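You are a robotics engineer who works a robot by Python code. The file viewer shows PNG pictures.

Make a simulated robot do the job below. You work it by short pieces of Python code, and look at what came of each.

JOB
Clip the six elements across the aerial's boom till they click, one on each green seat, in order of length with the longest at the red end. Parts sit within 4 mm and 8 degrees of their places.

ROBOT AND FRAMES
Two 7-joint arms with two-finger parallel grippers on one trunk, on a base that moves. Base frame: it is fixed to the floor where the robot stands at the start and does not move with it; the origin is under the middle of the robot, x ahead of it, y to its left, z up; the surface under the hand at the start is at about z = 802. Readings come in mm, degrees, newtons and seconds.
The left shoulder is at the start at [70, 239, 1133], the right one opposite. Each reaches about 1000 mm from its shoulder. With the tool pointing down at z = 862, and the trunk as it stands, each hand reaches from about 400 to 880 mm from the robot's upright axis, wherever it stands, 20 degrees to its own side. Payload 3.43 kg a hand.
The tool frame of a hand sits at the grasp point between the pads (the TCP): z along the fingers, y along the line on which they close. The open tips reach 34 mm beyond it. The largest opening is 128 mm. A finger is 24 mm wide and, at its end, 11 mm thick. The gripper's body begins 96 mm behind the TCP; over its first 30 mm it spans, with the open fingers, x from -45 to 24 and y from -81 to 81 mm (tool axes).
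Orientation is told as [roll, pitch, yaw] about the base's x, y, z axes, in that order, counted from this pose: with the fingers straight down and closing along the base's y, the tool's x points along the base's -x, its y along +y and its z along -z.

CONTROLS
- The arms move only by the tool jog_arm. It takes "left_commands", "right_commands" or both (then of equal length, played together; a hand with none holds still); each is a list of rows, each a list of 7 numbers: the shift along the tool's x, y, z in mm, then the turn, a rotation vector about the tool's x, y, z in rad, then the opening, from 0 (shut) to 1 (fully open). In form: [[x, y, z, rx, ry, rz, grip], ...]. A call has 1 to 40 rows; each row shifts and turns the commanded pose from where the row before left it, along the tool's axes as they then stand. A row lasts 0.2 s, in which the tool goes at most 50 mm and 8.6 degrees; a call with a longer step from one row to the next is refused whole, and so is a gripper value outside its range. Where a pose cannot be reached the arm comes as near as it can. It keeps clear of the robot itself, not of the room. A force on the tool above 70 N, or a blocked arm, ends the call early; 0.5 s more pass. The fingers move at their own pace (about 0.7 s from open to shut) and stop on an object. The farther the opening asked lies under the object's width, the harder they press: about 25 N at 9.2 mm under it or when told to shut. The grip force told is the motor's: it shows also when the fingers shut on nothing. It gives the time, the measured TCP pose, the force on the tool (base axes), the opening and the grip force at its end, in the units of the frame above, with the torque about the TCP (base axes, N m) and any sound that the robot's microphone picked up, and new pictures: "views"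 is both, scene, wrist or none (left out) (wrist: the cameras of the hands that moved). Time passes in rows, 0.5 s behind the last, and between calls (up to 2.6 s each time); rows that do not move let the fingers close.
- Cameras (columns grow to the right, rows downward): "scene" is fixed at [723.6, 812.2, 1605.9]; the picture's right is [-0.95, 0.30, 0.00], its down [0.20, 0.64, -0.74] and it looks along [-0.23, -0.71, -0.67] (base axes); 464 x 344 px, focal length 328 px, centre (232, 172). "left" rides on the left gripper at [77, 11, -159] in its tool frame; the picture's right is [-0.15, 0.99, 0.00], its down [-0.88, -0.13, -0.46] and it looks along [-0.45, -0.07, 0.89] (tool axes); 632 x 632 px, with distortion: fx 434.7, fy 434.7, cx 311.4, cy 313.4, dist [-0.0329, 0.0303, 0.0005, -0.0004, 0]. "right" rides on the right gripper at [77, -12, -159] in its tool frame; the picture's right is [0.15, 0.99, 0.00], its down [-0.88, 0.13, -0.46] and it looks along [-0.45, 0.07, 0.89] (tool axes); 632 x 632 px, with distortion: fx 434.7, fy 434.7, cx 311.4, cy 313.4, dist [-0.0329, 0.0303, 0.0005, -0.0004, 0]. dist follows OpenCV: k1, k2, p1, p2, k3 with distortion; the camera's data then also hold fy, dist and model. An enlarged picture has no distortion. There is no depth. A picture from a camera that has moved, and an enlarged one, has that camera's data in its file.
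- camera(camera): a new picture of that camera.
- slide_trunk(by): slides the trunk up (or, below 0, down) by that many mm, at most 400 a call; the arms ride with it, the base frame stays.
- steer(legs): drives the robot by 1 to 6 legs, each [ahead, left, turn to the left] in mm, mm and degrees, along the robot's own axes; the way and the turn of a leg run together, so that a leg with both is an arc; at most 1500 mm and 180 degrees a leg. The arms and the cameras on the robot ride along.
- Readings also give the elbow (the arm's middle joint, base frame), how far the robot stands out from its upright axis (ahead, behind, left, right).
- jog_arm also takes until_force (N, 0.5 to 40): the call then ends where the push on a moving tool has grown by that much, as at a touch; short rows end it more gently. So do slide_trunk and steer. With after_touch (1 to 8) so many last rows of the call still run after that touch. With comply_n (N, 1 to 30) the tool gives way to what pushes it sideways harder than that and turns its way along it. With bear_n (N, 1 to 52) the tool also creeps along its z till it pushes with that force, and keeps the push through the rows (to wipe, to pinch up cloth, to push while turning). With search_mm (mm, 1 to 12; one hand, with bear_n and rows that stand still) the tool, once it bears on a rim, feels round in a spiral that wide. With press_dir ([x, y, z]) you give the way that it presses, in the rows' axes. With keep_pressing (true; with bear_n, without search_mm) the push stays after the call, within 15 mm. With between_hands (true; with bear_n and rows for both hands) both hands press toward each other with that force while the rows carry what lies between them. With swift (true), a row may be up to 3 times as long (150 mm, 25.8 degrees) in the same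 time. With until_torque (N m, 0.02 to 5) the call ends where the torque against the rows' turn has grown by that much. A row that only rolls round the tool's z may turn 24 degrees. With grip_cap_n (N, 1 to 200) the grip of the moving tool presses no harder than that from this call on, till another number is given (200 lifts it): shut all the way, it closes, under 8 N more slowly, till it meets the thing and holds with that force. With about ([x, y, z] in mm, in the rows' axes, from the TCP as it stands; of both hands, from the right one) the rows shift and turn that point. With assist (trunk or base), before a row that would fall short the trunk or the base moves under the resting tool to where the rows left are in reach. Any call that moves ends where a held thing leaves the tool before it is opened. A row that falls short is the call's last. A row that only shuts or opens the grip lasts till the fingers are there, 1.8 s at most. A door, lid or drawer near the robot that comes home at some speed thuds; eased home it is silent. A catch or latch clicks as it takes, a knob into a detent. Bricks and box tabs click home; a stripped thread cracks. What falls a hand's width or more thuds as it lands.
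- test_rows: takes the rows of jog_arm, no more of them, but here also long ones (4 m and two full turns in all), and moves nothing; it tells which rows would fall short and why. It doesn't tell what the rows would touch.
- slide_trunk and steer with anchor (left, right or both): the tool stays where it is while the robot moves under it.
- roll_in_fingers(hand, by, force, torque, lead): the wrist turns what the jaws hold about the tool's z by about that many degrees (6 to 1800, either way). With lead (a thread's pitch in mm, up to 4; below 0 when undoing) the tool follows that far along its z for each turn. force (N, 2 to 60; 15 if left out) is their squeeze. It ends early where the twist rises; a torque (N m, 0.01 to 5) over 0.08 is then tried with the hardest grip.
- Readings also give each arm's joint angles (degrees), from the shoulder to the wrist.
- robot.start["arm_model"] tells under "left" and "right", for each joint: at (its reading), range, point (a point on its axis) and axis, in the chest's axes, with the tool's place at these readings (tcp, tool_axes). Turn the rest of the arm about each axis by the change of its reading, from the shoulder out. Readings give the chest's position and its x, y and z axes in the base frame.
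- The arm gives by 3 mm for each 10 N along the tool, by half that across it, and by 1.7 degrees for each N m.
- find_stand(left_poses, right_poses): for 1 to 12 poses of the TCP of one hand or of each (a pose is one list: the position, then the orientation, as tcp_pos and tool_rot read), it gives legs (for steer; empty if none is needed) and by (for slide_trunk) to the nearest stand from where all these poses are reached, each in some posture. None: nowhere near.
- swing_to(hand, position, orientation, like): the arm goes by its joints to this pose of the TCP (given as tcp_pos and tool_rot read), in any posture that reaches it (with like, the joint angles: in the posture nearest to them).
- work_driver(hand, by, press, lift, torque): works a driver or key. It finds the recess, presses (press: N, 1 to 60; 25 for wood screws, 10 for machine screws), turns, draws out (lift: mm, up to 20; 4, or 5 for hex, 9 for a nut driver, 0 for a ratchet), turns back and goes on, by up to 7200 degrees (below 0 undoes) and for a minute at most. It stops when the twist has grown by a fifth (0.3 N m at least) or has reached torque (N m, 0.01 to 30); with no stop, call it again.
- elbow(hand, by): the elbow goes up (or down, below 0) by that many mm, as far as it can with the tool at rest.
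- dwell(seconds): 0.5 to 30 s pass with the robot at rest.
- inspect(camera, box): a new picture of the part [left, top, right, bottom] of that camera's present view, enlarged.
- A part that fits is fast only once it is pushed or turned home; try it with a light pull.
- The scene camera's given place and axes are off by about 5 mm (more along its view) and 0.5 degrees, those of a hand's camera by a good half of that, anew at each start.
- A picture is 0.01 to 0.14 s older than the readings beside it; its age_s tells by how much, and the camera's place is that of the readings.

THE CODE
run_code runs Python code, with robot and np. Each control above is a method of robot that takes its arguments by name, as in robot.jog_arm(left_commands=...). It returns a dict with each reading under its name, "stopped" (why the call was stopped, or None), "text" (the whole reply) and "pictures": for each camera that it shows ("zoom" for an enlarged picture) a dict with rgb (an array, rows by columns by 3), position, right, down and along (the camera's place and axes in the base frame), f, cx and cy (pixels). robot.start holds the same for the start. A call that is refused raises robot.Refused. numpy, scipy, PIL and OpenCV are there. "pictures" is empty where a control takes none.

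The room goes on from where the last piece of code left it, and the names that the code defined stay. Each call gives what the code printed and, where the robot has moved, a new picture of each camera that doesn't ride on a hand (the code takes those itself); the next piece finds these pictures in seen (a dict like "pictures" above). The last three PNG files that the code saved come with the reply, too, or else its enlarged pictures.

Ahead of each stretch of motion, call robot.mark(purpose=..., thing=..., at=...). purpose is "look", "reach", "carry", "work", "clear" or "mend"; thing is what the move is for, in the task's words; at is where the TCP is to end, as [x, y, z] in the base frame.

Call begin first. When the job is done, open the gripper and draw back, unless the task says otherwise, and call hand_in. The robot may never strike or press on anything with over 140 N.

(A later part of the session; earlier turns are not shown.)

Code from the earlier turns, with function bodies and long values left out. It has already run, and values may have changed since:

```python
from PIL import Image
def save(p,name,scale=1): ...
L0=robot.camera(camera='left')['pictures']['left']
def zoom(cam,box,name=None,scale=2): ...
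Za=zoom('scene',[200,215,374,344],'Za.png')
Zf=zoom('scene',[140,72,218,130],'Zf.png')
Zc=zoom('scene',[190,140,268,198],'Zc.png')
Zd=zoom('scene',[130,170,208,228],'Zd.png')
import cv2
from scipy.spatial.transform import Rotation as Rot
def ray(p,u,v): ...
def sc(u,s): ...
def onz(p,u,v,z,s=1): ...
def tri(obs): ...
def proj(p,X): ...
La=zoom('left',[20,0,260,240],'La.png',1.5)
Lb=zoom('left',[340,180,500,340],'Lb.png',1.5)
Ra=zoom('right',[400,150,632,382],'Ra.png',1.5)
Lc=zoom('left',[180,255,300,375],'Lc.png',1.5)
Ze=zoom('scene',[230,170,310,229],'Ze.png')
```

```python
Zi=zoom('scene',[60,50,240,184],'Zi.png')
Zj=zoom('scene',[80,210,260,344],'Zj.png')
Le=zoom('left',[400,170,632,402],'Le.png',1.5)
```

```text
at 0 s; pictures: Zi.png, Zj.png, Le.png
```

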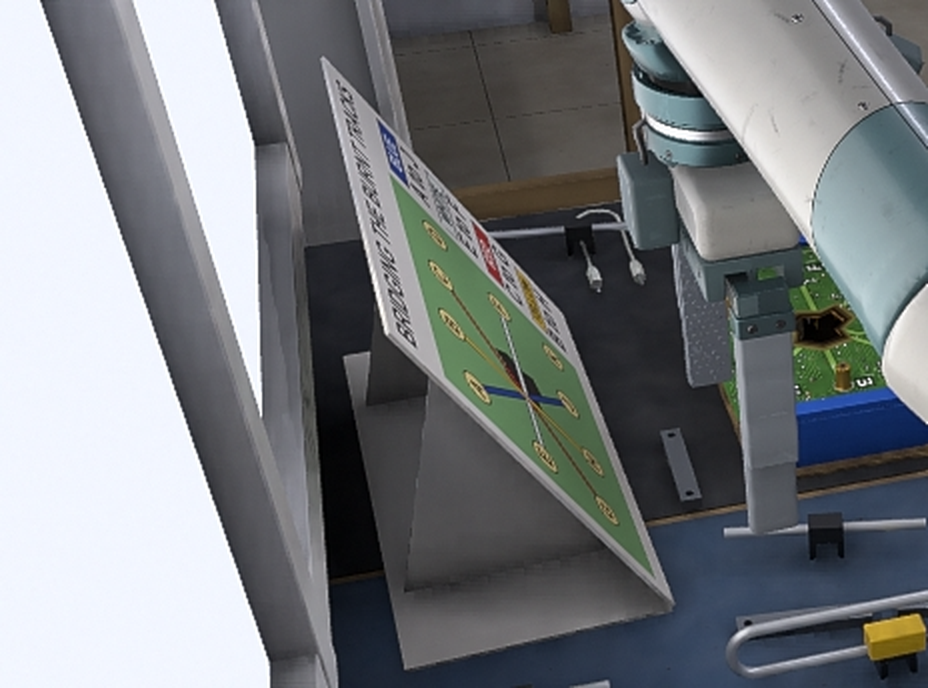

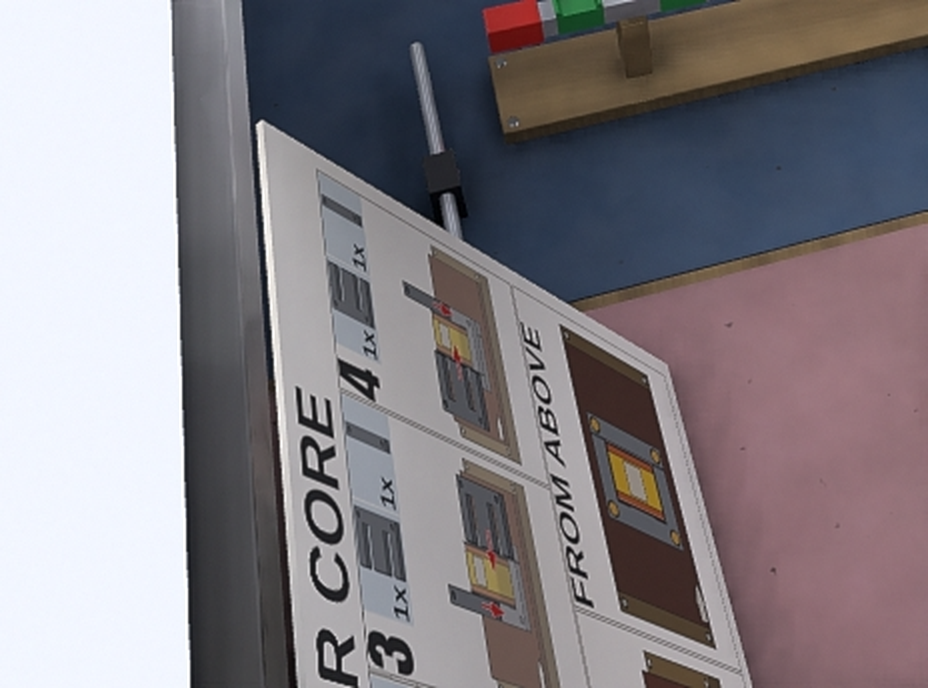

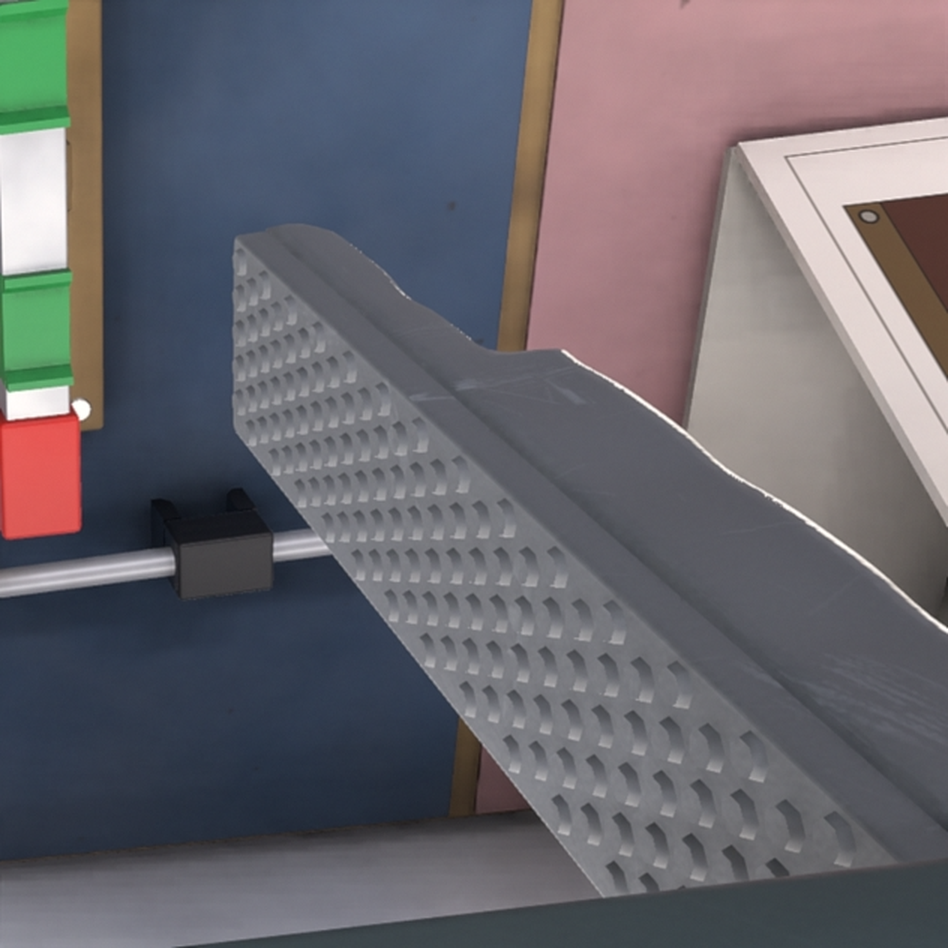

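```python
zt=798
print('sign1 base',onz(Zi,673,608,zt,2),onz(Zi,405,669,zt,2),onz(Zi,343,356,zt,2),onz(Zi,563,315,zt+5,2))
def ony(p,u,v,y,s=1):
    o,d=ray(p,sc(u,s),sc(v,s)); return o+d*(y-o[1])/d[1]
def onx(p,u,v,x,s=1):
    o,d=ray(p,sc(u,s),sc(v,s)); return o+d*(x-o[0])/d[0]
print('sign1 top',ony(Zi,386,333,-98,2),ony(Zi,323,58,-480,2))
print('sign2 base',tri([(Zj,667,364,2),(Le,737,145,1.5)]),onz(Le,685,425,zt,1.5))
print('sign2 top',ony(Zj,259,122,385,2))
print('wall',onz(Le,0,858,zt,1.5),onz(Le,520,812,zt,1.5),onz(L0,150,406,zt))
print('sill',onx(Zj,243,0,850,2),onx(Zj,290,600,850,2),onx(Zi,330,600,850,2))
print('table front',onz(Ze,790,160,zt,2),onz(Za,690,100,zt,2), 'right end',onz(Zi,305,246,zt,2),onz(Zi,617,202,zt,2))
AM=robot.start['arm_model']
R_DOWN=np.diag([-1.,1,-1])
def Rm(rpy): return Rot.from_euler('xyz',rpy,degrees=True).as_matrix()@R_DOWN
def fk(h,q,st):
    m=AM[h];P=np.array(m['point'],float);A=np.array(m['axis'],float);t=np.array(m['tcp'],float);T=np.array(m['tool_axes'],float).T
    for i in range(7):
        R=Rot.from_rotvec(A[i]/np.linalg.norm(A[i])*np.radians(q[i]-m['at'][i])).as_matrix();c=P[i].copy()
        P[i+1:]=(P[i+1:]-c)@R.T+c;A[i+1:]=A[i+1:]@R.T;t=R@(t-c)+c;T=R@T
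    C=np.array(st['chest axes']).T;c=np.array(st['chest position'])
    return C@t+c,C@T,P@C.T+c
st=robot.start
for h in('left','right'): print(fk(h,st[h+'_joint angles'],st)[0],st[h+'_tcp_pos'])
def rows_between(poses,p0,R0_,g):
    rows=[];p=np.array(p0,float);R=R0_
    for pos,rpy in poses:
        R1=Rm(rpy);rows.append(list(R.T@(np.array(pos)-p))+list(Rot.from_matrix(R.T@R1).as_rotvec())+[g]);p=np.array(pos,float);R=R1
    return [[float(x) for x in r] for r in rows]
def test(h,poses):
    rows=rows_between([(p[:3],[0,0,p[3]]) for p in poses],st[h+'_tcp_pos'],Rm(st[h+'_tool_rot']),0.5)
    r=robot.test_rows(**{h+'_commands':rows});print(h,r['text']);return r
r=test('right',[[565,-635,1000,-9],[565,-635,855,-9],[565,-635,1000,-9],[520,-300,1020,-30],[560,0,1000,-70],[645,167,960,-93],[645,167,912,-93],[645,167,1000,-93],[460,0,980,-3],[460,0,860,-3],[460,0,980,-3],[590,170,980,-93],[590,170,912,-93]])
print(r.keys())
r=test('right',[[470,-139,960,-13],[470,-139,855,-13],[470,-139,960,-13],[415,180,960,-93],[415,180,912,-93],[415,180,980,-93],[717,-18,960,-2],[717,-18,855,-2],[717,-18,960,-2],[358,183,960,-93],[358,183,912,-93]])
r=test('left',[[738,221,960,90],[738,221,855,90],[738,221,1020,90],[530,174,1020,87],[530,174,912,87],[530,174,1000,87],[489,430,960,75],[489,430,855,75],[489,430,960,75],[472,177,960,87],[472,177,912,87]])
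```

```text
sign1 base [ 592.84 -104.78  798.  ] [784.13 -98.52 798.  ] [ 795.2  -516.11  798.  ] [ 602.57 -516.31  803.  ]
sign1 top [ 745.46  -98.   1063.04] [ 754.15 -480.   1075.05]
sign2 base (array([645.1, 361.2, 805.4]), [2.0, 2.0]) [729.3  361.03 798.  ]
sign2 top [ 792.23  385.   1097.48]
wall [851.98 159.23 798.  ] [858.38 324.95 798.  ] [ 844.61 -179.29  798.  ]
sill [850.   -77.76 683.51] [850.   394.85 743.53] [ 850.   -392.22  634.13]
table front [248.81  90.25 798.  ] [255.68 317.08 798.  ] right end [ 815.25 -721.84  798.  ] [ 515.53 -717.27  798.  ]
[ 573.19   83.54 1107.6 ] [578.5, 82.4, 1104.7]
[ 425.55 -296.15 1081.8 ] [429.5, -296.7, 1080.1]
right right hand would fall short: row 5, 6, 7, 8, 9, 10, 11, 12, 13 (row 5: the arm would meet the other arm; short by 41.0 mm and 5.0 degrees; the last pose is in reach with the trunk moved by 150.0 mm; with assist the robot looks for a place from which the rows are in reach)
dict_keys(['stopped', 'text', 'right hand would fall short', 'pictures'])
right right hand would fall short: row 7, 8, 9, 10 (row 7: the arm would meet the other arm; short by 262.0 mm and 66.0 degrees; another posture of the arm reaches the last pose; with assist the robot looks for a place from which the rows are in reach)
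left every row is in reach
at 0 s; pictures: scene
```

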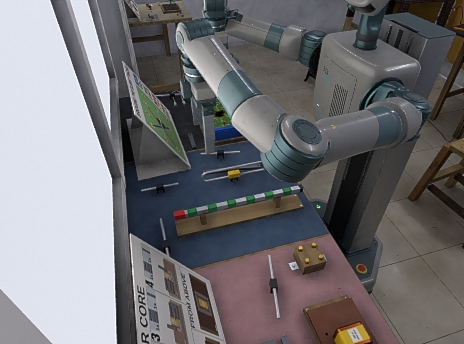

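```python
def test2(lp,rp):
    n=max(len(lp),len(rp));lp=lp+[lp[-1]]*(n-len(lp));rp=rp+[rp[-1]]*(n-len(rp))
    kw={}
    for h,poses in(('left',lp),('right',rp)):
        kw[h+'_commands']=rows_between([(p[:3],[0,0,p[3]]) for p in poses],st[h+'_tcp_pos'],Rm(st[h+'_tool_rot']),0.4)
    r=robot.test_rows(**kw);print(r['text']);return r
lp=[[520,450,1080,60]]
r=test2(lp,[[565,-635,1000,-9],[565,-635,855,-9],[565,-635,1000,-9],[480,-550,1020,-30],[480,-300,1020,-60],[520,0,1000,-90],[645,167,960,-93],[645,167,912,-93],[645,167,1000,-93],[460,0,980,-3],[460,0,860,-3],[460,0,980,-3],[590,170,980,-93],[590,170,912,-93]])
r=test2(lp,[[470,-139,960,-13],[470,-139,855,-13],[470,-139,960,-13],[415,180,960,-93],[415,180,912,-93],[415,180,980,-93],[717,-18,960,-2],[717,-18,855,-2],[717,-18,960,-2],[358,183,960,-93],[358,183,912,-93]])
rp=[[450,-450,1080,0]]
r=test2([[460,0,980,-3],[460,0,860,-3],[460,0,980,-3],[590,170,980,87],[590,170,912,87],[590,170,1000,87],[738,221,960,90],[738,221,855,90]],rp)
r=test2([[472,177,960,87],[470,-139,960,-13],[470,-139,855,-13],[470,-139,960,-13],[415,180,960,87],[415,180,912,87],[415,180,980,87],[717,-18,960,-2],[717,-18,855,-2],[717,-18,960,-2],[358,183,960,87],[358,183,912,87]],rp)
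Zk=zoom('scene',[140,50,290,162],'Zk.png')
from PIL import ImageDraw
def overlay(p,pts,name,s=2,lines=(),col='red'):
    im=Image.fromarray(np.asarray(p['rgb']).astype(np.uint8));im=im.resize((int(im.width*s),int(im.height*s)),Image.LANCZOS);d=ImageDraw.Draw(im)
    if len(pts):
        for u,v in (proj(p,np.array(pts))+0.5)*s-0.5: d.ellipse([u-2,v-2,u+2,v+2],outline=col)
    for l in lines:
        uv=(proj(p,np.array(l))+0.5)*s-0.5; d.line([tuple(x) for x in uv],fill=col)
    im.save(name)
def T(h,X,s=None):
    s=s or st
    return np.array(X)@Rm(s[h+'_tool_rot']).T+np.array(s[h+'_tcp_pos'])
ls=[T('left',[[-45,-81,z],[-45,81,z],[24,81,z],[24,-81,z],[-45,-81,z]]) for z in(-96,-126)]+[T('left',[[-12,y,34],[12,y,34]]) for y in(-64,75)]
overlay(Zk,[],'Zk2.png',2,ls)
```

```text
every row is in reach
every row is in reach
every row is in reach
left hand would fall short: row 11, 12 (row 11: joint 4 at its end (1 is at the shoulder); short by 14.0 mm and 3.0 degrees; the last pose is in reach with the trunk moved by -100.0 mm; with assist the robot looks for a place from which the rows are in reach)
at 0 s; pictures: scene, Zk.png, Zk2.png
```

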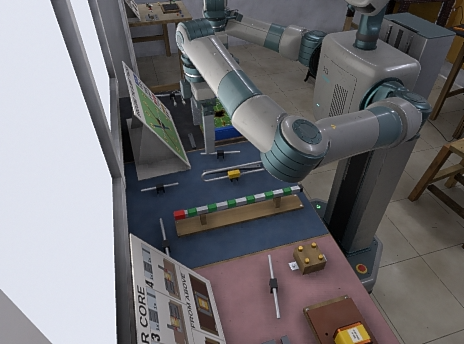

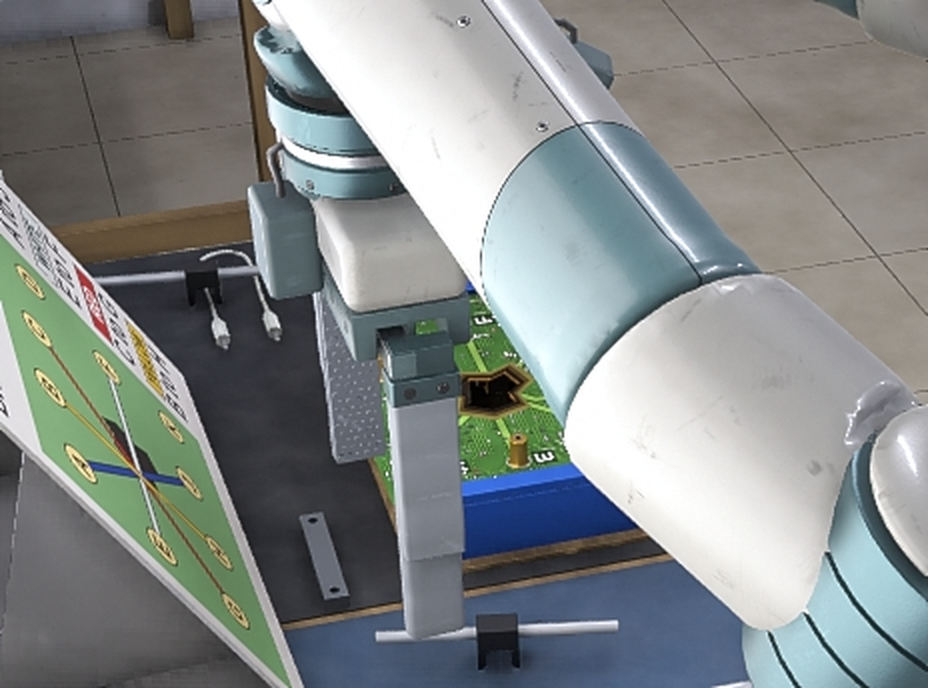

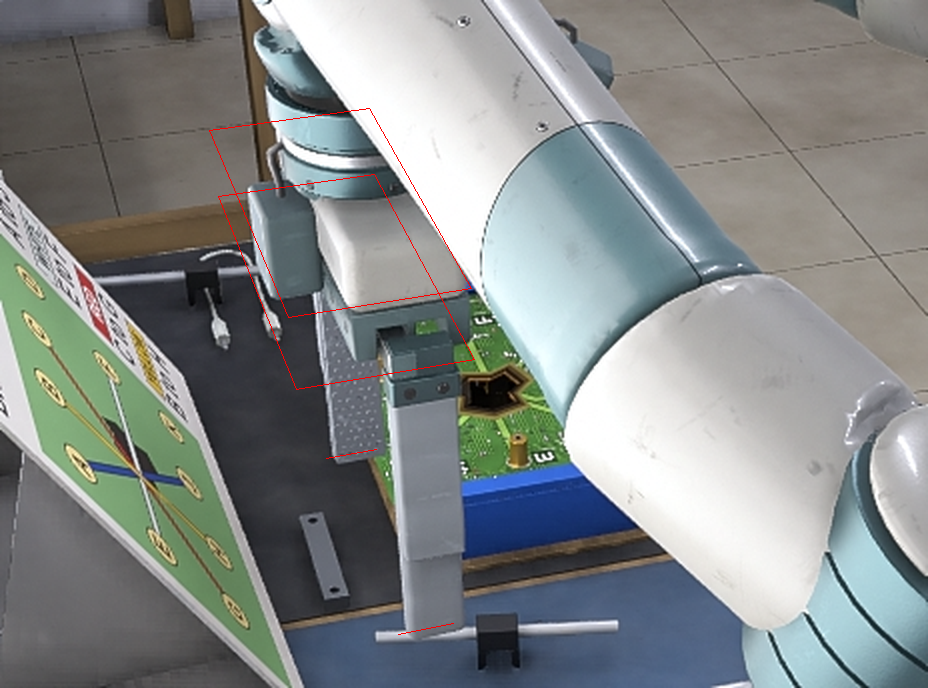

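```python
from scipy.spatial.transform import Slerp
st=robot.start
def dense_path(h,wps,blend=60):
    # wps: [x,y,z,yaw] ; rounded polyline in (x,y,z,roll,pitch,yaw)
    p0=list(st[h+'_tcp_pos'])+list(st[h+'_tool_rot'])
    P=[np.array(p0,float)]+[np.array(list(w[:3])+([0,0,w[3]] if len(w)==4 else list(w[3:6])),float) for w in wps]
    pts=[P[0]]
    for i in range(1,len(P)-1):
        a,b,c=P[i-1],P[i],P[i+1]
        la,lc=np.linalg.norm((b-a)[:3]),np.linalg.norm((c-b)[:3])
        bl=blend[i-1] if hasattr(blend,'__len__') else blend
        s=b+(a-b)*min(0.5,bl/max(la,1e-6));e=b+(c-b)*min(0.5,bl/max(lc,1e-6))
        q=pts[-1]
        pts+=[q+(s-q)*t for t in np.linspace(0,1,30)[1:]]
        pts+=[(1-t)**2*s+2*t*(1-t)*b+t*t*e for t in np.linspace(0,1,30)[1:]]
    q=pts[-1];pts+=[q+(P[-1]-q)*t for t in np.linspace(0,1,30)[1:]]
    return np.array(pts)
def path_cost(D,v,w):
    d=np.diff(D,axis=0);c=np.maximum(np.linalg.norm(d[:,:3],axis=1)/v,np.linalg.norm(d[:,3:],axis=1)/w)
    return np.concatenate([[0],np.cumsum(c+1e-9)])
def profile(n):
    w=np.ones(n)
    for i,f in enumerate((0.35,0.72)):
        if i<n: w[i]=min(w[i],f);w[n-1-i]=min(w[n-1-i],f)
    return np.cumsum(w)/w.sum(),w.max()/w.sum()
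def plan(spec,v=44,w=7.8,blend=60):
    Ds={h:dense_path(h,s[0],blend) for h,s in spec.items()};Cs={h:path_cost(D,v,w) for h,D in Ds.items()}
    tot=max(c[-1] for c in Cs.values());n=1
    while profile(n)[1]*tot>1: n+=1
    fr=profile(n)[0];kw={}
    for h,D in Ds.items():
        Q=np.stack([np.interp(fr*Cs[h][-1],Cs[h],D[:,k]) for k in range(6)],1)
        kw[h+'_commands']=rows_between([(q[:3],q[3:]) for q in Q],D[0,:3],Rm(D[0,3:]),spec[h][1])
    return kw
def show(r,hs=('left','right')):
    print('stopped:',r['stopped'],'clock',r['clock'],{k:r[k] for k in r if 'sound' in k or 'short' in k or 'heard' in k})
    for h in hs:
        if h+'_tcp_pos' in r: print(h,r[h+'_tcp_pos'],r[h+'_tool_rot'],'F',r[h+'_force'],'T',r[h+'_wrist_torque'],'open',r[h+'_opening'],r[h+'_finger_force'],'q',r[h+'_joint angles'])
def upd(r):
    global st
    st={**st,**{k:v for k,v in r.items() if k!='pictures'}};return r
def go(spec,v=44,w=7.8,blend=60,**k):
    kw=plan(spec,v,w,blend)
    t=robot.test_rows(**kw)['text']
    if 'every row' not in t: print('NOT MOVED',t);return None
    r=upd(robot.jog_arm(**kw,**k));show(r,list(spec));return r
S_start=dict(st)
robot.mark(purpose='reach',thing='longest element',at=[563,-635,985])
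r=go({'right':([[[555,-625,1040,-8],[563,-635,985,-9]][i] for i in range(2)],0.32),'left':([[520,400,1100,0]],1.0)})
print(r['text'])
S_1=dict(st)
L1=robot.camera(camera='left')['pictures']['left'];R1=robot.camera(camera='right')['pictures']['right']
save(L1,'L1.png',1.5);save(R1,'R1.png',1.5)
```

```text
stopped: None clock 3.6 {}
right [563.1, -634.0, 984.9] [0.0, 0.1, -9.2] F [0.6, 0.3, 0.1] T [0.02, 0.0, -0.04] open 41.1 0.0 q [92.4, 72.3, -78.4, 78.9, -92.0, 103.6, -164.4]
left [518.4, 399.8, 1102.0] [0.1, 0.1, 0.0] F [0.5, 0.1, -0.1] T [0.02, -0.02, -0.01] open 128.0 0.1 q [113.0, 63.2, -87.3, 106.5, -72.9, 109.0, -133.6]
clock: 3.6
left_tcp_pos: [518.4, 399.8, 1102.0]
left_tool_rot: [0.1, 0.1, 0.0]
left_force: [0.5, 0.1, -0.1]
left_wrist_torque: [0.02, -0.02, -0.01]
left_opening: 128.0
left_finger_force: 0.1
left_joint angles: [113.0, 63.2, -87.3, 106.5, -72.9, 109.0, -133.6]
left_elbow: [277.4, 606.3, 1221.0]
right_tcp_pos: [563.1, -634.0, 984.9]
right_tool_rot: [0.0, 0.1, -9.2]
right_force: [0.6, 0.3, 0.1]
right_wrist_torque: [0.02, 0.0, -0.04]
right_opening: 41.1
right_finger_force: 0.0
right_joint angles: [92.4, 72.3, -78.4, 78.9, -92.0, 103.6, -164.4]
right_elbow: [228.9, -639.0, 1144.9]
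left joints allow a turn about the tool's z of: [40.0, -310.0]
right joints allow a turn about the tool's z of: [330.0, 0.0]
trunk travel left (down, up): [-613.0, 327.0]
robot x, y, heading: [1.0, 0.4, 0.0]
stands out: [610.0, 299.0, 681.0, 713.0]
chest position: [3.3, -1.0, 1132.5]
chest axes: [[1.0, 0.0, -0.0032], [0.0, 1.0, 0.0005], [0.0032, -0.0005, 1.0]]
at 4 s; pictures: scene, L1.png, R1.png
```

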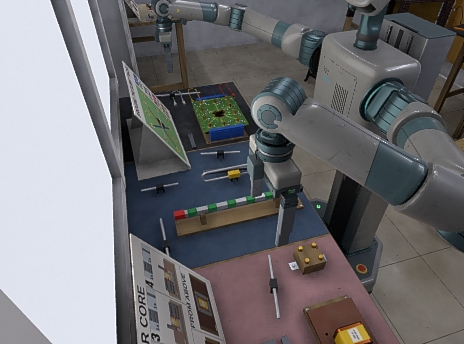

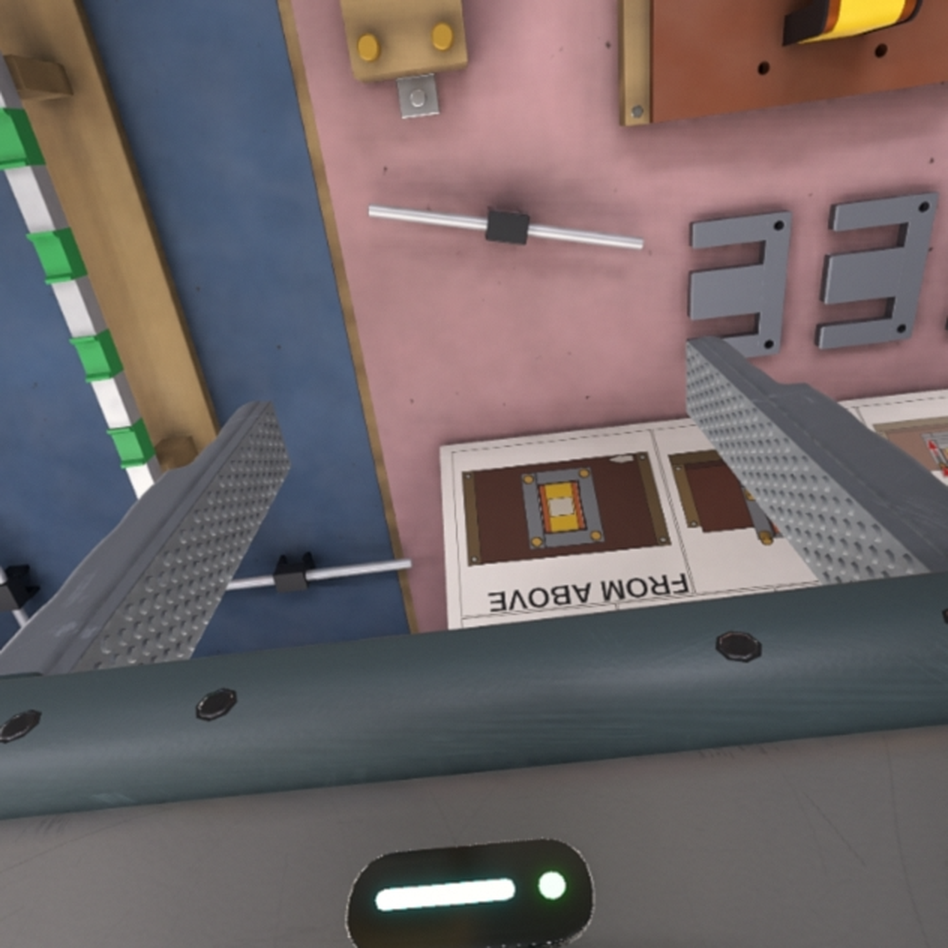

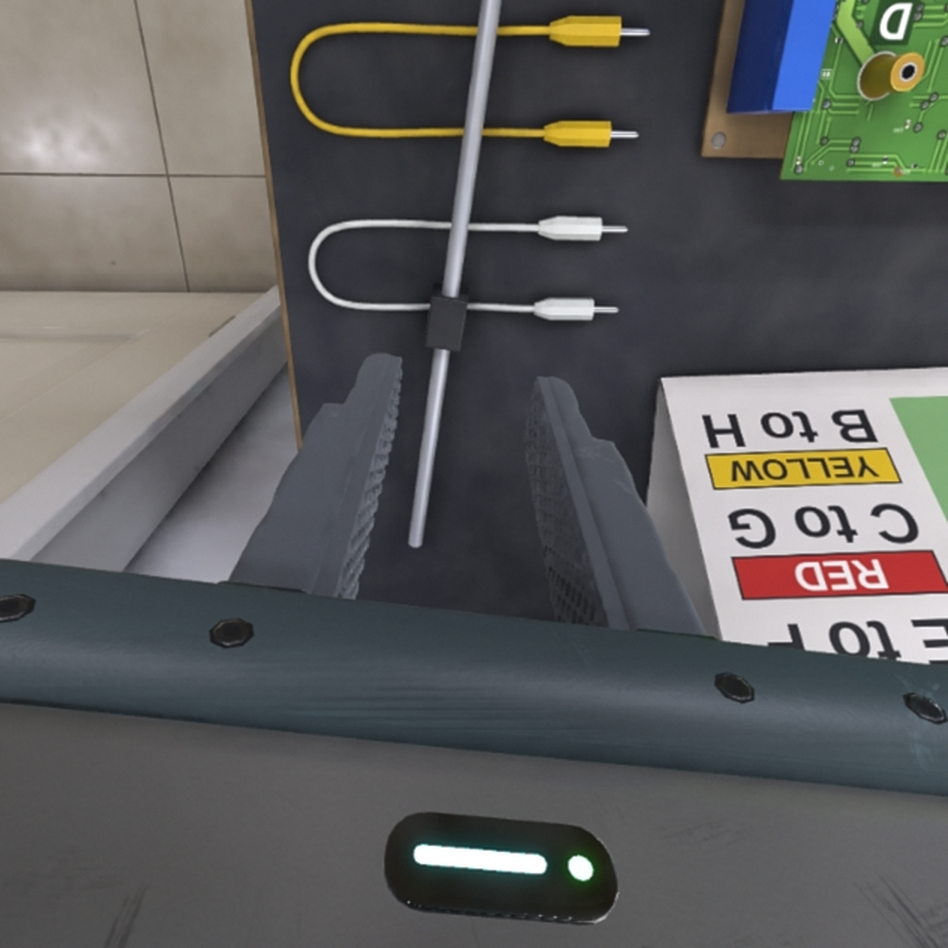

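```python
R1a=zoom('right',[230,130,470,370],'R1a.png',1.5)
R1b=zoom('right',[372,0,632,260],'R1b.png',1.5)
Z1a=zoom('scene',[158,78,236,136],'Z1a.png')
```

```text
at 4 s; pictures: R1a.png, R1b.png, Z1a.png
```

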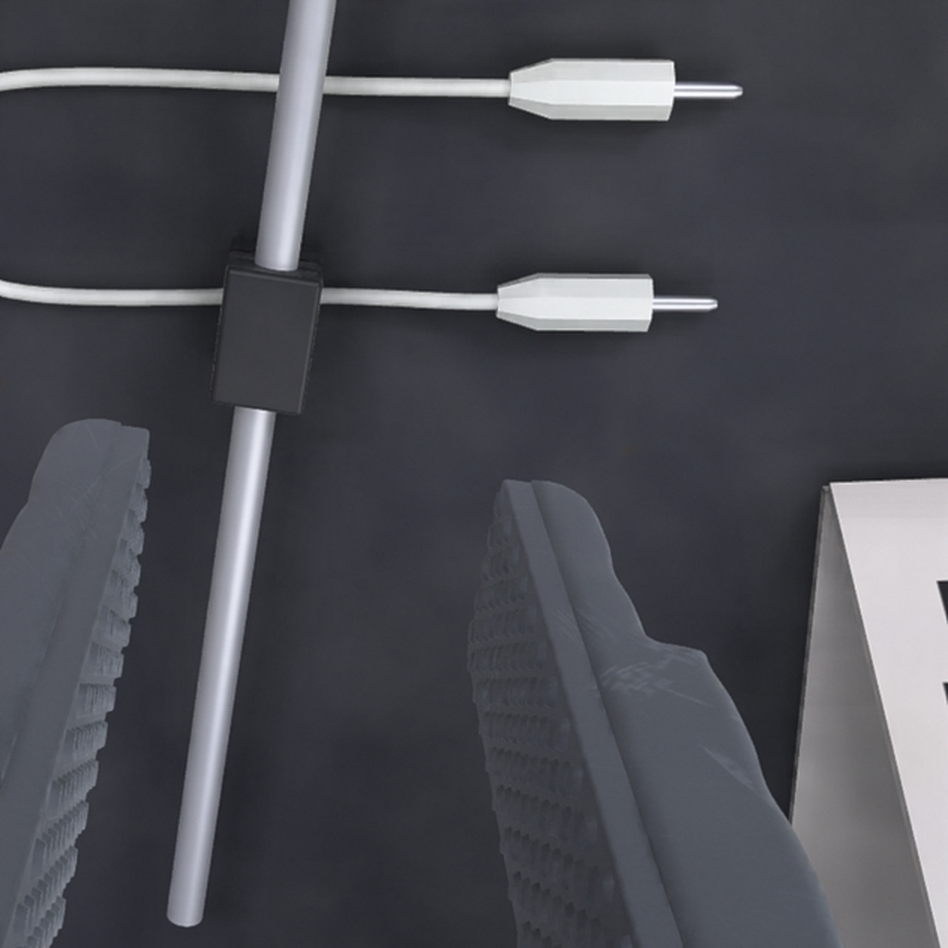

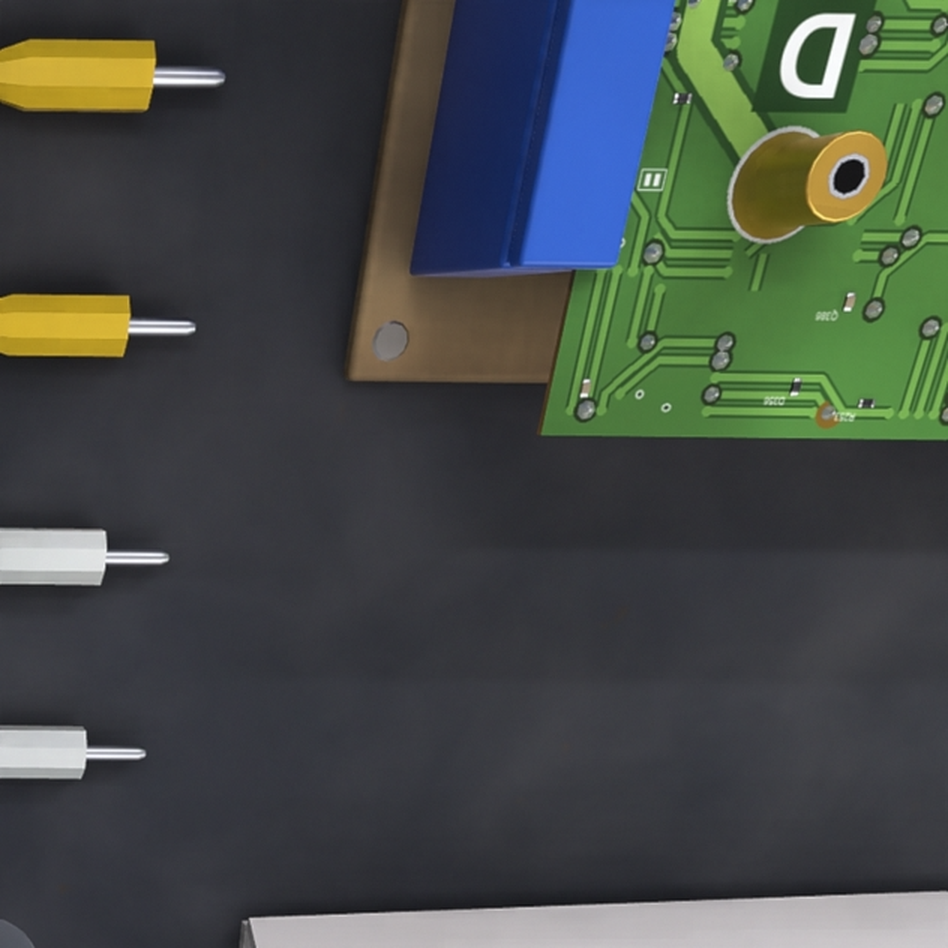

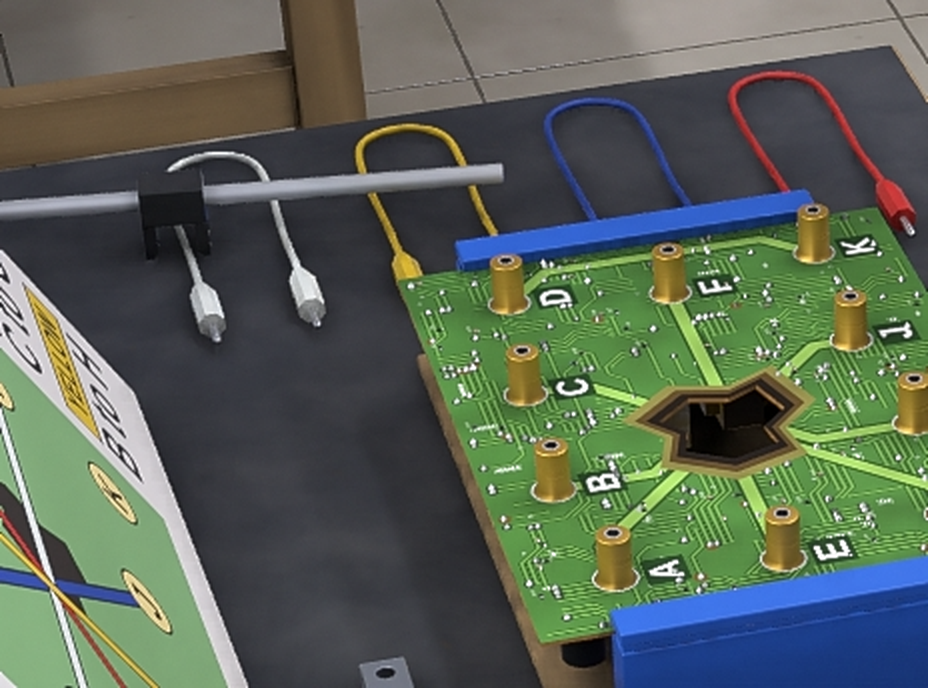

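```python
L1a=zoom('left',[0,60,270,330],'L1a.png',1.5)
L1b=zoom('left',[220,0,450,230],'L1b.png',1.5)
L1c=zoom('left',[150,250,320,420],'L1c.png',1.5)
```

```text
at 4 s; pictures: L1a.png, L1b.png, L1c.png
```

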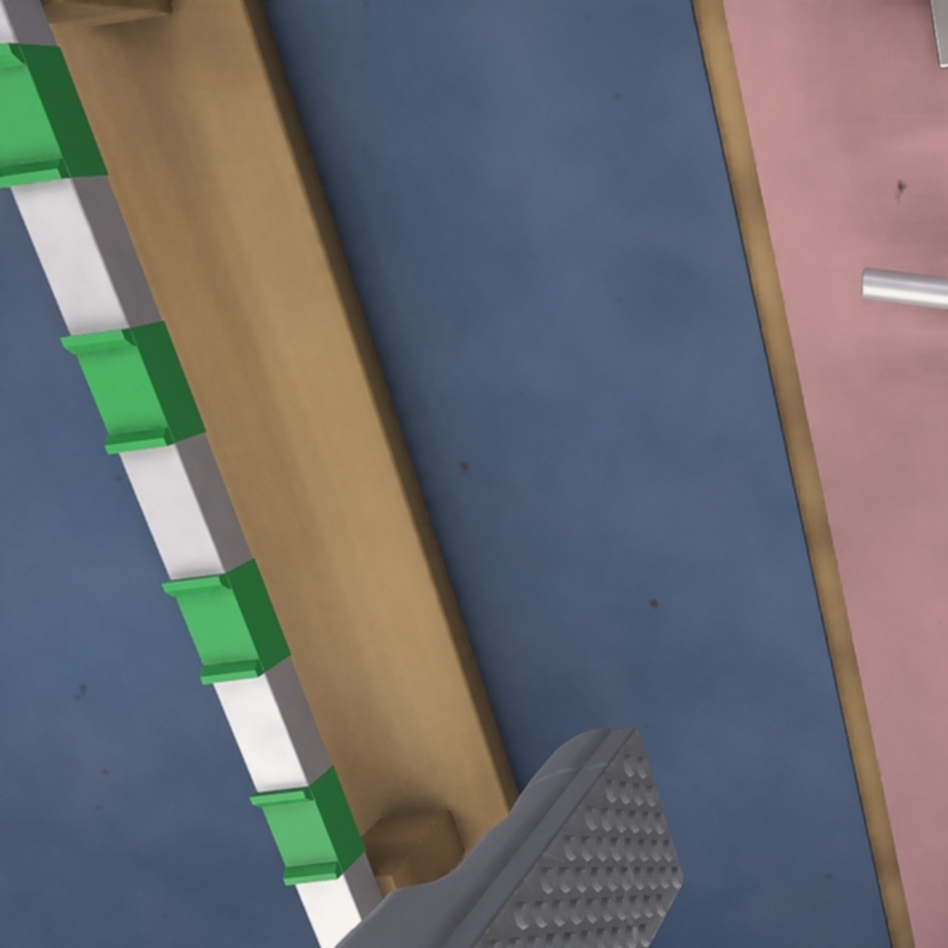

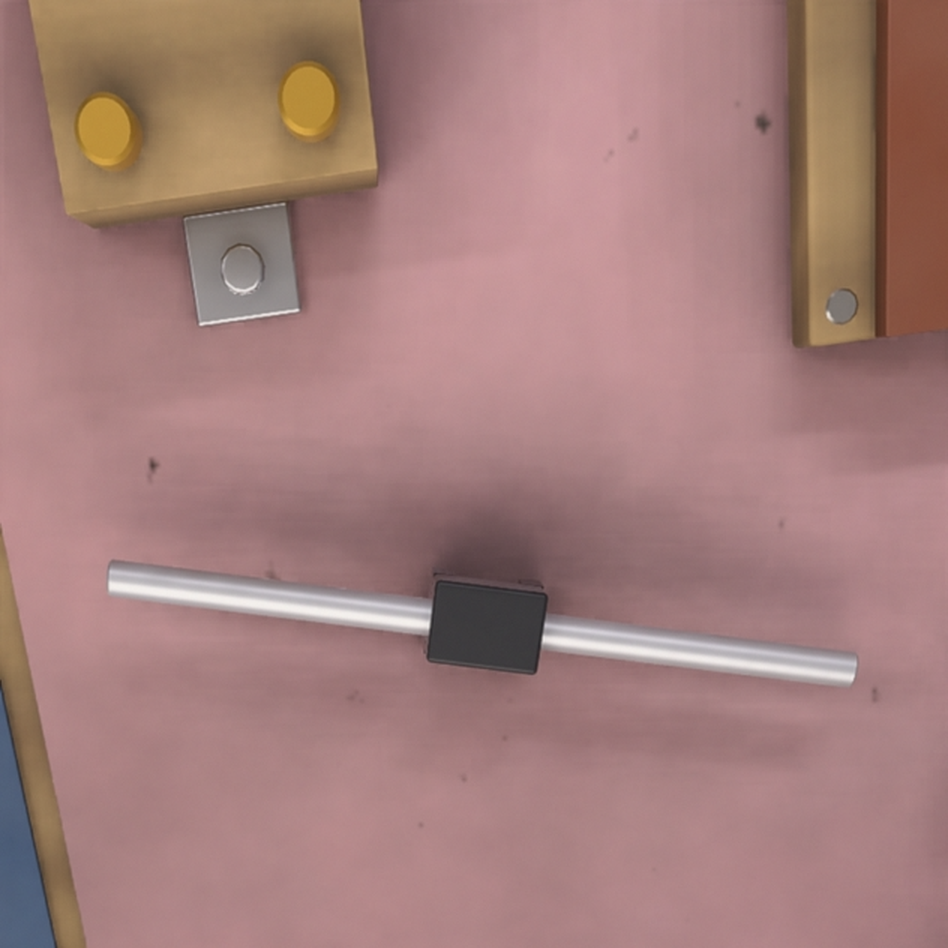

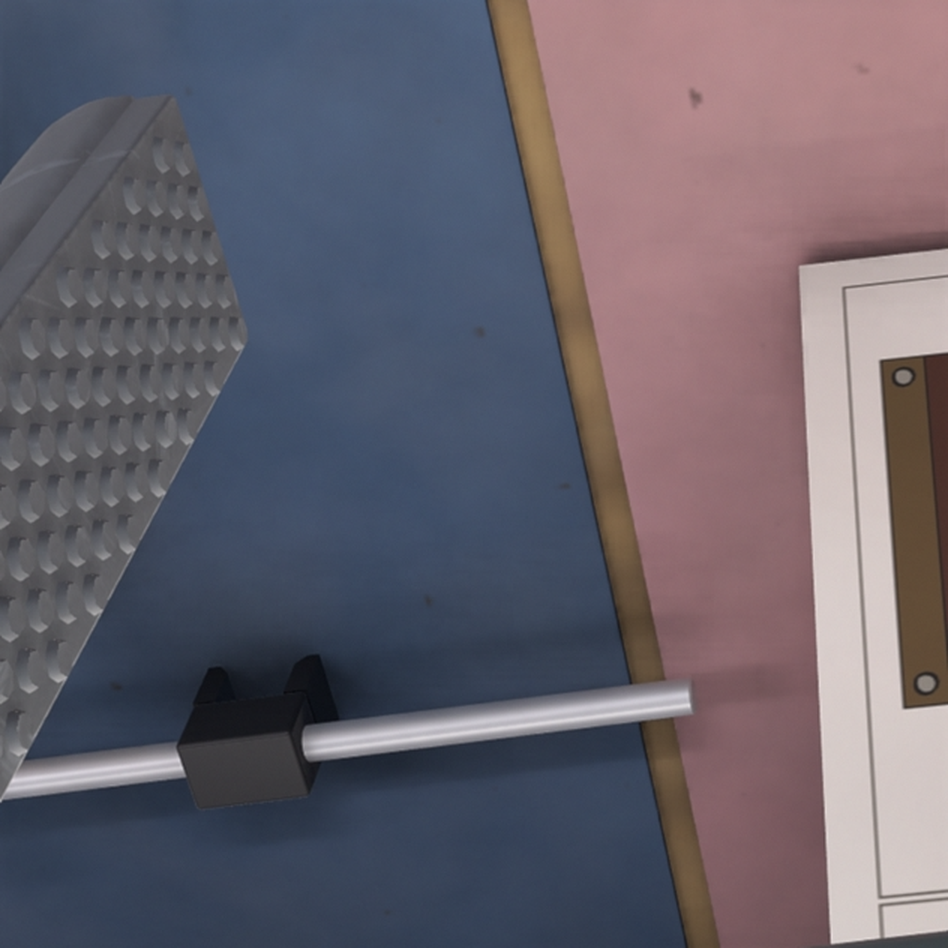

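```python
from scipy.optimize import least_squares
VIEW={}  # name -> (picture, camera, stop, scale)
STOP={'0':S_start,'1':S_1}
def reg(names,cam,stop,s):
    for n in names.split(): VIEW[n]=(globals()[n],cam,stop,s)
reg('Za Zb Zc Zd Ze Zf Zg Zh Zi Zj Zk Z1a','scene',None,2)
reg('La Lb Lc Ld Le','left','0',1.5);reg('L0','left','0',1);reg('R0','right','0',1)
reg('Ra Rb','right','0',1.5);reg('L1 L1a L1b L1c','left','1',1.5);reg('R1 R1a R1b','right','1',1.5)
OBS=[]
def ob(pt,*a):
    for i in range(0,len(a),3): OBS.append((pt,a[i],a[i+1],a[i+2]))
# elements: ('el',name,'end',sign) / ('el',name,'top',su,sv); u along rod, v to its left
ob(('el','A','end',-1),'La',103,8,'Ra',407,119,'Zc',594,140)
ob(('el','A','end',1),'La',215,724,'Ra',95,651,'Zc',128,165)
ob(('el','A','top',-1,-1),'La',101,331,'Ra',247,355,'Zc',400,117)
ob(('el','A','top',-1,1),'La',178,336,'Ra',305,378,'Zc',402,148)
ob(('el','A','top',1,1),'La',196,459,'Ra',252,468,'Zc',322,152)
ob(('el','A','top',1,-1),'La',120,456,'Ra',194,446,'Zc',321,120)
ob(('el','B','end',-1),'Lc',406,107,'Zd',576,160);ob(('el','B','end',1),'Lc',567,858,'Zd',135,246)
ob(('el','B','top',-1,-1),'Lc',408,459,'Zd',396,156);ob(('el','B','top',-1,1),'Lc',527,446,'Zd',404,195)
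ob(('el','B','top',1,1),'Lc',558,600,'Zd',312,212);ob(('el','B','top',1,-1),'Lc',441,611,'Zd',305,175)
ob(('el','C','end',-1),'Lb',156,812,'Zd',365,581);ob(('el','C','end',1),'L1c',690,696)
ob(('el','C','top',-1,1),'Lb',612,728,'Zg',453,405,'L1c',177,744);ob(('el','C','top',1,1),'Lb',750,713,'Zg',469,485,'L1c',292,733)
ob(('el','C','top',1,-1),'Lb',750,794,'Zg',394,502,'L1c',308,796);ob(('el','C','top',-1,-1),'Lb',617,809,'Zg',379,421,'L1c',198,809)
ob(('el','E','end',-1),'L1b',109,578,'Za',369,214);ob(('el','E','end',1),'L1b',856,669,'Za',420,549)
ob(('el','E','top',-1,1),'L1b',434,580);ob(('el','E','top',1,1),'L1b',548,593);ob(('el','E','top',1,-1),'L1b',537,675);ob(('el','E','top',-1,-1),'L1b',426,661)
ob(('el','F','end',1),'R1a',185,917);ob(('el','F','end',-1),'Z1a',502,173)
ob(('el','F','top',-1,-1),'R1a',227,268,'Z1a',201,171);ob(('el','F','top',-1,1),'R1a',321,282,'Z1a',202,193);ob(('el','F','top',1,1),'R1a',301,415,'Z1a',139,197);ob(('el','F','top',1,-1),'R1a',213,403,'Z1a',138,175)
# seats ('seat',k,end(+1 far),side(+1 left))
for k,e,sd,*a in [(4,1,-1,'Ld',401,210,'L1a',107,453,'Ze',177,306),(4,1,1,'Ld',494,198,'L1a',166,446,'Ze',193,343),
 (4,-1,-1,'Ld',399,7,'L1a',61,338,'Ze',276,285),(4,-1,1,'L1a',123,331,'Ze',292,322),
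 (3,-1,-1,'Ld',408,439,'L1a',163,583,'Ze',58,333),(3,-1,1,'Ld',497,428,'L1a',220,575,'Ze',73,371),(3,1,-1,'Ld',412,611,'L1a',202,684),(3,1,1,'Ld',499,601,'L1a',257,676),
 (2,-1,-1,'Ld',419,807,'L1a',250,798),(2,-1,1,'Ld',502,798,'L1a',305,791),(2,1,-1,'Lb',355,131,'L1a',285,885),(2,1,1,'Lb',455,121,'L1a',338,877),
 (1,-1,-1,'Lb',359,344,'Zd',787,439),(1,-1,1,'Lb',458,335,'Zd',797,482),(1,1,-1,'Lb',364,505,'Zd',678,462),(1,1,1,'Lb',460,496,'Zd',688,503),
 (5,1,1,'L1a',61,179,'Ze',410,295),(5,1,-1,'Ze',391,258),(5,-1,-1,'Ze',488,237),(5,-1,1,'Ze',507,273),
 (6,1,-1,'Ze',601,213),(6,1,1,'Ze',623,248),(6,-1,-1,'Ze',695,193),(6,-1,1,'Ze',717,228)]:
    ob(('seat',k,e,sd),*a)
ob(('mat',1),'La',376,379,'Ra',361,407,'Zc',392,286);ob(('mat',2),'La',34,247,'Ra',143,222)
ob(('mat',3),'Ld',600,362,'L1a',464,467);ob(('mat',4),'Ld',818,591,'L1a',654,604,'Za',166,148)
ob(('mat',5),'L1a',901,187,'L1b',153,465,'Za',411,247);ob(('mat',6),'L1b',762,122,'Za',744,392)
ob(('mat',7),'Le',451,206,'L1c',479,331,'Zj',778,167);ob(('mat',8),'L1c',695,97,'Zj',729,325);ob(('mat',9),'La',714,895,'Zd',711,121,'L1a',83,690)
ob(('pt','h1'),'La',478,157,'Ra',594,296);ob(('pt','h2'),'La',517,332,'Ra',533,427);ob(('pt','h3'),'La',573,684,'Zc',183,372)
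ob(('pt','s1'),'Lb',225,561,'Zg',560,203);ob(('pt','s2'),'Lb',469,532,'Zg',590,340)
ob(('pt','y1'),'L1b',105,128,'Za',536,175);ob(('pt','y2'),'L1b',308,98,'Za',571,239);ob(('pt','s3'),'L1b',841,306,'Za',573,502)
ob(('pt','sg'),'Le',869,217,'L1c',903,377,'Zj',645,378);ob(('pt','sg2'),'Le',786,156,'L1c',843,288)
ob(('pt','D'),'Rb',391,212,'R1b',848,176,'Z1a',506,260);ob(('pt','C'),'Rb',679,294,'Z1a',522,350)
ob(('pt','B'),'R0',253,241,'Z1a',550,445);ob(('pt','A'),'R0',320,242,'Z1a',613,533);ob(('pt','K'),'R0',93,44,'Z1a',814,210)
ob(('pt','w1'),'Rb',209,466,'R1b',145,754,'R1a',717,304,'Z1a',217,339);ob(('pt','w2'),'Rb',195,332,'R1b',168,558,'R1a',742,91,'Z1a',318,324)
ob(('pt','y3'),'Rb',179,181,'R1b',195,327);ob(('pt','y4'),'Rb',161,22,'R1b',224,77)
ob(('pt','pc'),'Rb',305,323,'R1b',542,435);ob(('pt','pd'),'Rb',333,177,'R1b',652,180)
# finger tips' inner corners ('tip',hand,stop,sx,sy)
ob(('tip','left','0',1,1),'Le',234,237,'Lb',695,281);ob(('tip','left','0',-1,1),'Le',234,426,'Lb',694,562)
ob(('tip','left','1',1,-1),'L1c',174,96);ob(('tip','left','1',-1,-1),'L1c',247,343)
ob(('tip','right','1',1,-1),'R1a',149,428);ob(('tip','right','1',1,1),'R1a',504,481)
ob(('tip','right','0',1,1),'Ra',193,467);ob(('tip','right','0',-1,1),'Ra',137,637);ob(('tip','right','0',1,-1),'Rb',656,288);ob(('tip','right','0',-1,-1),'Rb',660,463)
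PAR={'zt':[798.],'boom':[645,167,878,-3.,26,15],'ss':[0,-57,-114,-171,-228,-285.],'blk':[26,18,30,23.],'tip':[12,0,34.],
 'A':[470,-139,-13,150.],'B':[717,-18,-2,125.],'C':[738,221,90,200.],'E':[489,430,75,175.],'F':[563,-635,-9,280.]}
PRI={'ss':([0,-57,-114,-171,-228,-285.],[.001,50,50,50,50,50]),'tip':([12,0,34.],[.7,.7,.7])}
for c,sg in(('scene',(5,.5)),('left',(3,.3)),('right',(3,.3))):
    PAR['cam'+c]=[0.]*6;PRI['cam'+c]=([0.]*6,[sg[0]]*3+[sg[1]]*3)
def rz(a): a=np.radians(a);return np.array([[np.cos(a),-np.sin(a),0],[np.sin(a),np.cos(a),0],[0,0,1]])
def stop_tf(P,h,s):
    k=('stop',h,s);t=np.array(STOP[s][h+'_tcp_pos'])
    if k not in P: return np.eye(3),t,np.zeros(3)
    return Rot.from_rotvec(np.radians(P[k][3:])).as_matrix(),t,np.array(P[k][:3])
def point(P,pt):
    if pt[0]=='el':
        x,y,a,L=P[pt[1]];b=P['blk']
        loc=[pt[3]*L/2,0,b[3]] if pt[2]=='end' else [pt[3]*b[0]/2,pt[4]*b[1]/2,b[2]]
        return np.array([x,y,P['zt'][0]])+rz(a)@loc
    if pt[0]=='seat':
        b=P['boom'];return np.array(b[:3])+rz(b[3])@[P['ss'][pt[1]-1]+pt[2]*b[4]/2,pt[3]*b[5]/2,0]
    if pt[0]=='mat': return np.array([*P[pt],P['zt'][0]])
    if pt[0]=='tip':
        _,h,s,sx,sy=pt;X=T(h,[sx*P['tip'][0],sy*(STOP[s][h+'_opening']/2+P['tip'][1]),P['tip'][2]],STOP[s])
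        R,t,d=stop_tf(P,h,s);return R@(X-t)+t+d
    return np.array(P[pt])
def corr(p,cam,stop=None,P=None):
    P=P or PAR;c=np.array(P['cam'+cam]);B=np.stack([p['right'],p['down'],p['along']],1)
    pos=np.array(p['position'])+B@c[:3];B=B@Rot.from_rotvec(np.radians(c[3:])).as_matrix()
    if stop is not None:
        R,t,d=stop_tf(P,cam,stop);pos=R@(pos-t)+t+d;B=R@B
    return {**p,'position':pos,'right':B[:,0],'down':B[:,1],'along':B[:,2]}
def solve(verbose=True):
    for pt,vn,u,v in OBS:
        p,cam,stop,s=VIEW[vn]
        if stop is not None and ('stop',cam,stop) not in PAR:
            PAR[('stop',cam,stop)]=[0.]*6;PRI[('stop',cam,stop)]=([0.]*6,[.3]*3+[.08]*3)
        if pt[0]=='mat' and pt not in PAR: PAR[pt]=list(onz(p,u,v,798,s)[:2])
        if pt[0]=='pt' and pt not in PAR: PAR[pt]=list(onz(p,u,v,820,s))
    keys=list(PAR);idx=np.cumsum([0]+[len(PAR[k]) for k in keys])
    def un(x): return {k:x[idx[i]:idx[i+1]] for i,k in enumerate(keys)}
    used={o[1] for o in OBS};pts={o[0] for o in OBS}
    by={vn:[i for i,o in enumerate(OBS) if o[1]==vn] for vn in used}
    UV=np.array([o[2:] for o in OBS],float)
    def res(x):
        P=un(x);X={pt:point(P,pt) for pt in pts};r=np.zeros((len(OBS),2))
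        for vn,ii in by.items():
            p,cam,stop,s=VIEW[vn]
            r[ii]=((proj(corr(p,cam,stop,P),np.array([X[OBS[i][0]] for i in ii]))+.5)*s-.5-UV[ii])/1.3
        return np.concatenate([r.ravel()]+[(P[k]-np.array(m))/np.array(sg) for k,(m,sg) in PRI.items()])
    so=least_squares(res,np.concatenate([PAR[k] for k in keys]).astype(float),loss='soft_l1',f_scale=2,x_scale='jac',max_nfev=30)
    PAR.update(un(so.x));SD=un(np.sqrt(np.diag(np.linalg.pinv(so.jac.T@so.jac))))
    r=so.fun[:2*len(OBS)].reshape(-1,2)*1.3;print('rms px',np.sqrt((r**2).mean()))
    for o,e in zip(OBS,r):
        if np.hypot(*e)>4: print('  big',o,e)
    if verbose:
        for k in keys:
            if k[0] not in('mat','pt'): print(k,PAR[k],'+-',SD[k])
solve()
```

```text
rms px 20.327476148372014
  big (('el', 'C', 'top', 1, -1), 'Zg', 394, 502) [3.82 3.15]
  big (('el', 'F', 'top', -1, 1), 'Z1a', 202, 193) [-0.67 -4.45]
  big (('seat', 4, -1, -1), 'Ld', 399, 7) [-4.25  1.28]
  big (('mat', 6), 'Za', 744, 392) [-117.7    80.31]
  big (('mat', 7), 'Zj', 778, 167) [-155.26   93.62]
  big (('mat', 9), 'L1a', 83, 690) [-237.68  206.66]
  big (('pt', 'D'), 'Z1a', 506, 260) [-0.55 -4.28]
  big (('pt', 'C'), 'Z1a', 522, 350) [-7.61  8.48]
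  big (('tip', 'left', '0', 1, 1), 'Le', 234, 237) [-12.59   0.18]
  big (('tip', 'left', '0', 1, 1), 'Lb', 695, 281) [-19.64   1.47]
  big (('tip', 'left', '0', -1, 1), 'Le', 234, 426) [-12.68   2.2 ]
  big (('tip', 'left', '0', -1, 1), 'Lb', 694, 562) [-18.77  -1.68]
  big (('tip', 'left', '1', 1, -1), 'L1c', 174, 96) [-46.79   2.35]
  big (('tip', 'left', '1', -1, -1), 'L1c', 247, 343) [-43.2   -0.93]
  big (('tip', 'right', '1', 1, -1), 'R1a', 149, 428) [-12.77  -3.04]
  big (('tip', 'right', '1', 1, 1), 'R1a', 504, 481) [16.47 -1.57]
zt [797.97] +- [2.18]
boom [644.31 163.95 877.37  -1.46  27.18  14.92] +- [1.23 0.87 2.14 0.07 0.1  0.1 ]
ss [   0.    -60.32 -120.72 -181.07 -241.6  -302.59] +- [0.   0.19 0.26 0.35 0.48 0.6 ]
blk [25.54 17.29 29.49 22.18] +- [0.11 0.11 0.29 0.31]
tip [12.1   3.56 41.  ] +- [0.18 0.94 3.33]
A [ 471.23 -135.93  -13.65  150.22] +- [1.22 0.66 0.14 0.36]
B [719.52 -21.35  -1.97 125.52] +- [1.26 0.78 0.13 0.41]
C [738.88 220.98  89.95 199.81] +- [1.32 0.94 0.14 0.54]
E [492.99 430.02  74.95 176.66] +- [1.24 1.16 0.13 0.57]
F [ 565.78 -643.52   -9.52  270.37] +- [1.33 0.53 0.16 1.02]
camscene [-1.31  0.2  -5.21  0.05 -0.07  0.34] +- [1.51 1.96 2.24 0.05 0.06 0.06]
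camleft [-1.82 -0.15  0.46  0.03 -0.1   0.1 ] +- [0.98 1.34 1.94 0.1  0.11 0.05]
camright [ 1.3   1.48 -2.75 -0.18  0.11  0.13] +- [0.66 1.37 1.99 0.16 0.15 0.07]
('stop', 'left', '0') [ 0.06  0.84 -0.2   0.08  0.04 -0.04] +- [0.27 0.54 0.3  0.08 0.07 0.06]
('stop', 'right', '0') [ 0.28  0.2   0.19  0.15 -0.12 -0.02] +- [0.32 0.31 0.31 0.11 0.09 0.07]
('stop', 'left', '1') [-0.78  1.    0.59  0.08  0.04 -0.07] +- [0.46 0.68 0.4  0.08 0.07 0.06]
('stop', 'right', '1') [-0.81  0.11 -2.12 -0.09  0.1   0.03] +- [0.51 0.3  1.01 0.1  0.09 0.07]
at 4 s; pictures: none, as the robot has not moved
```

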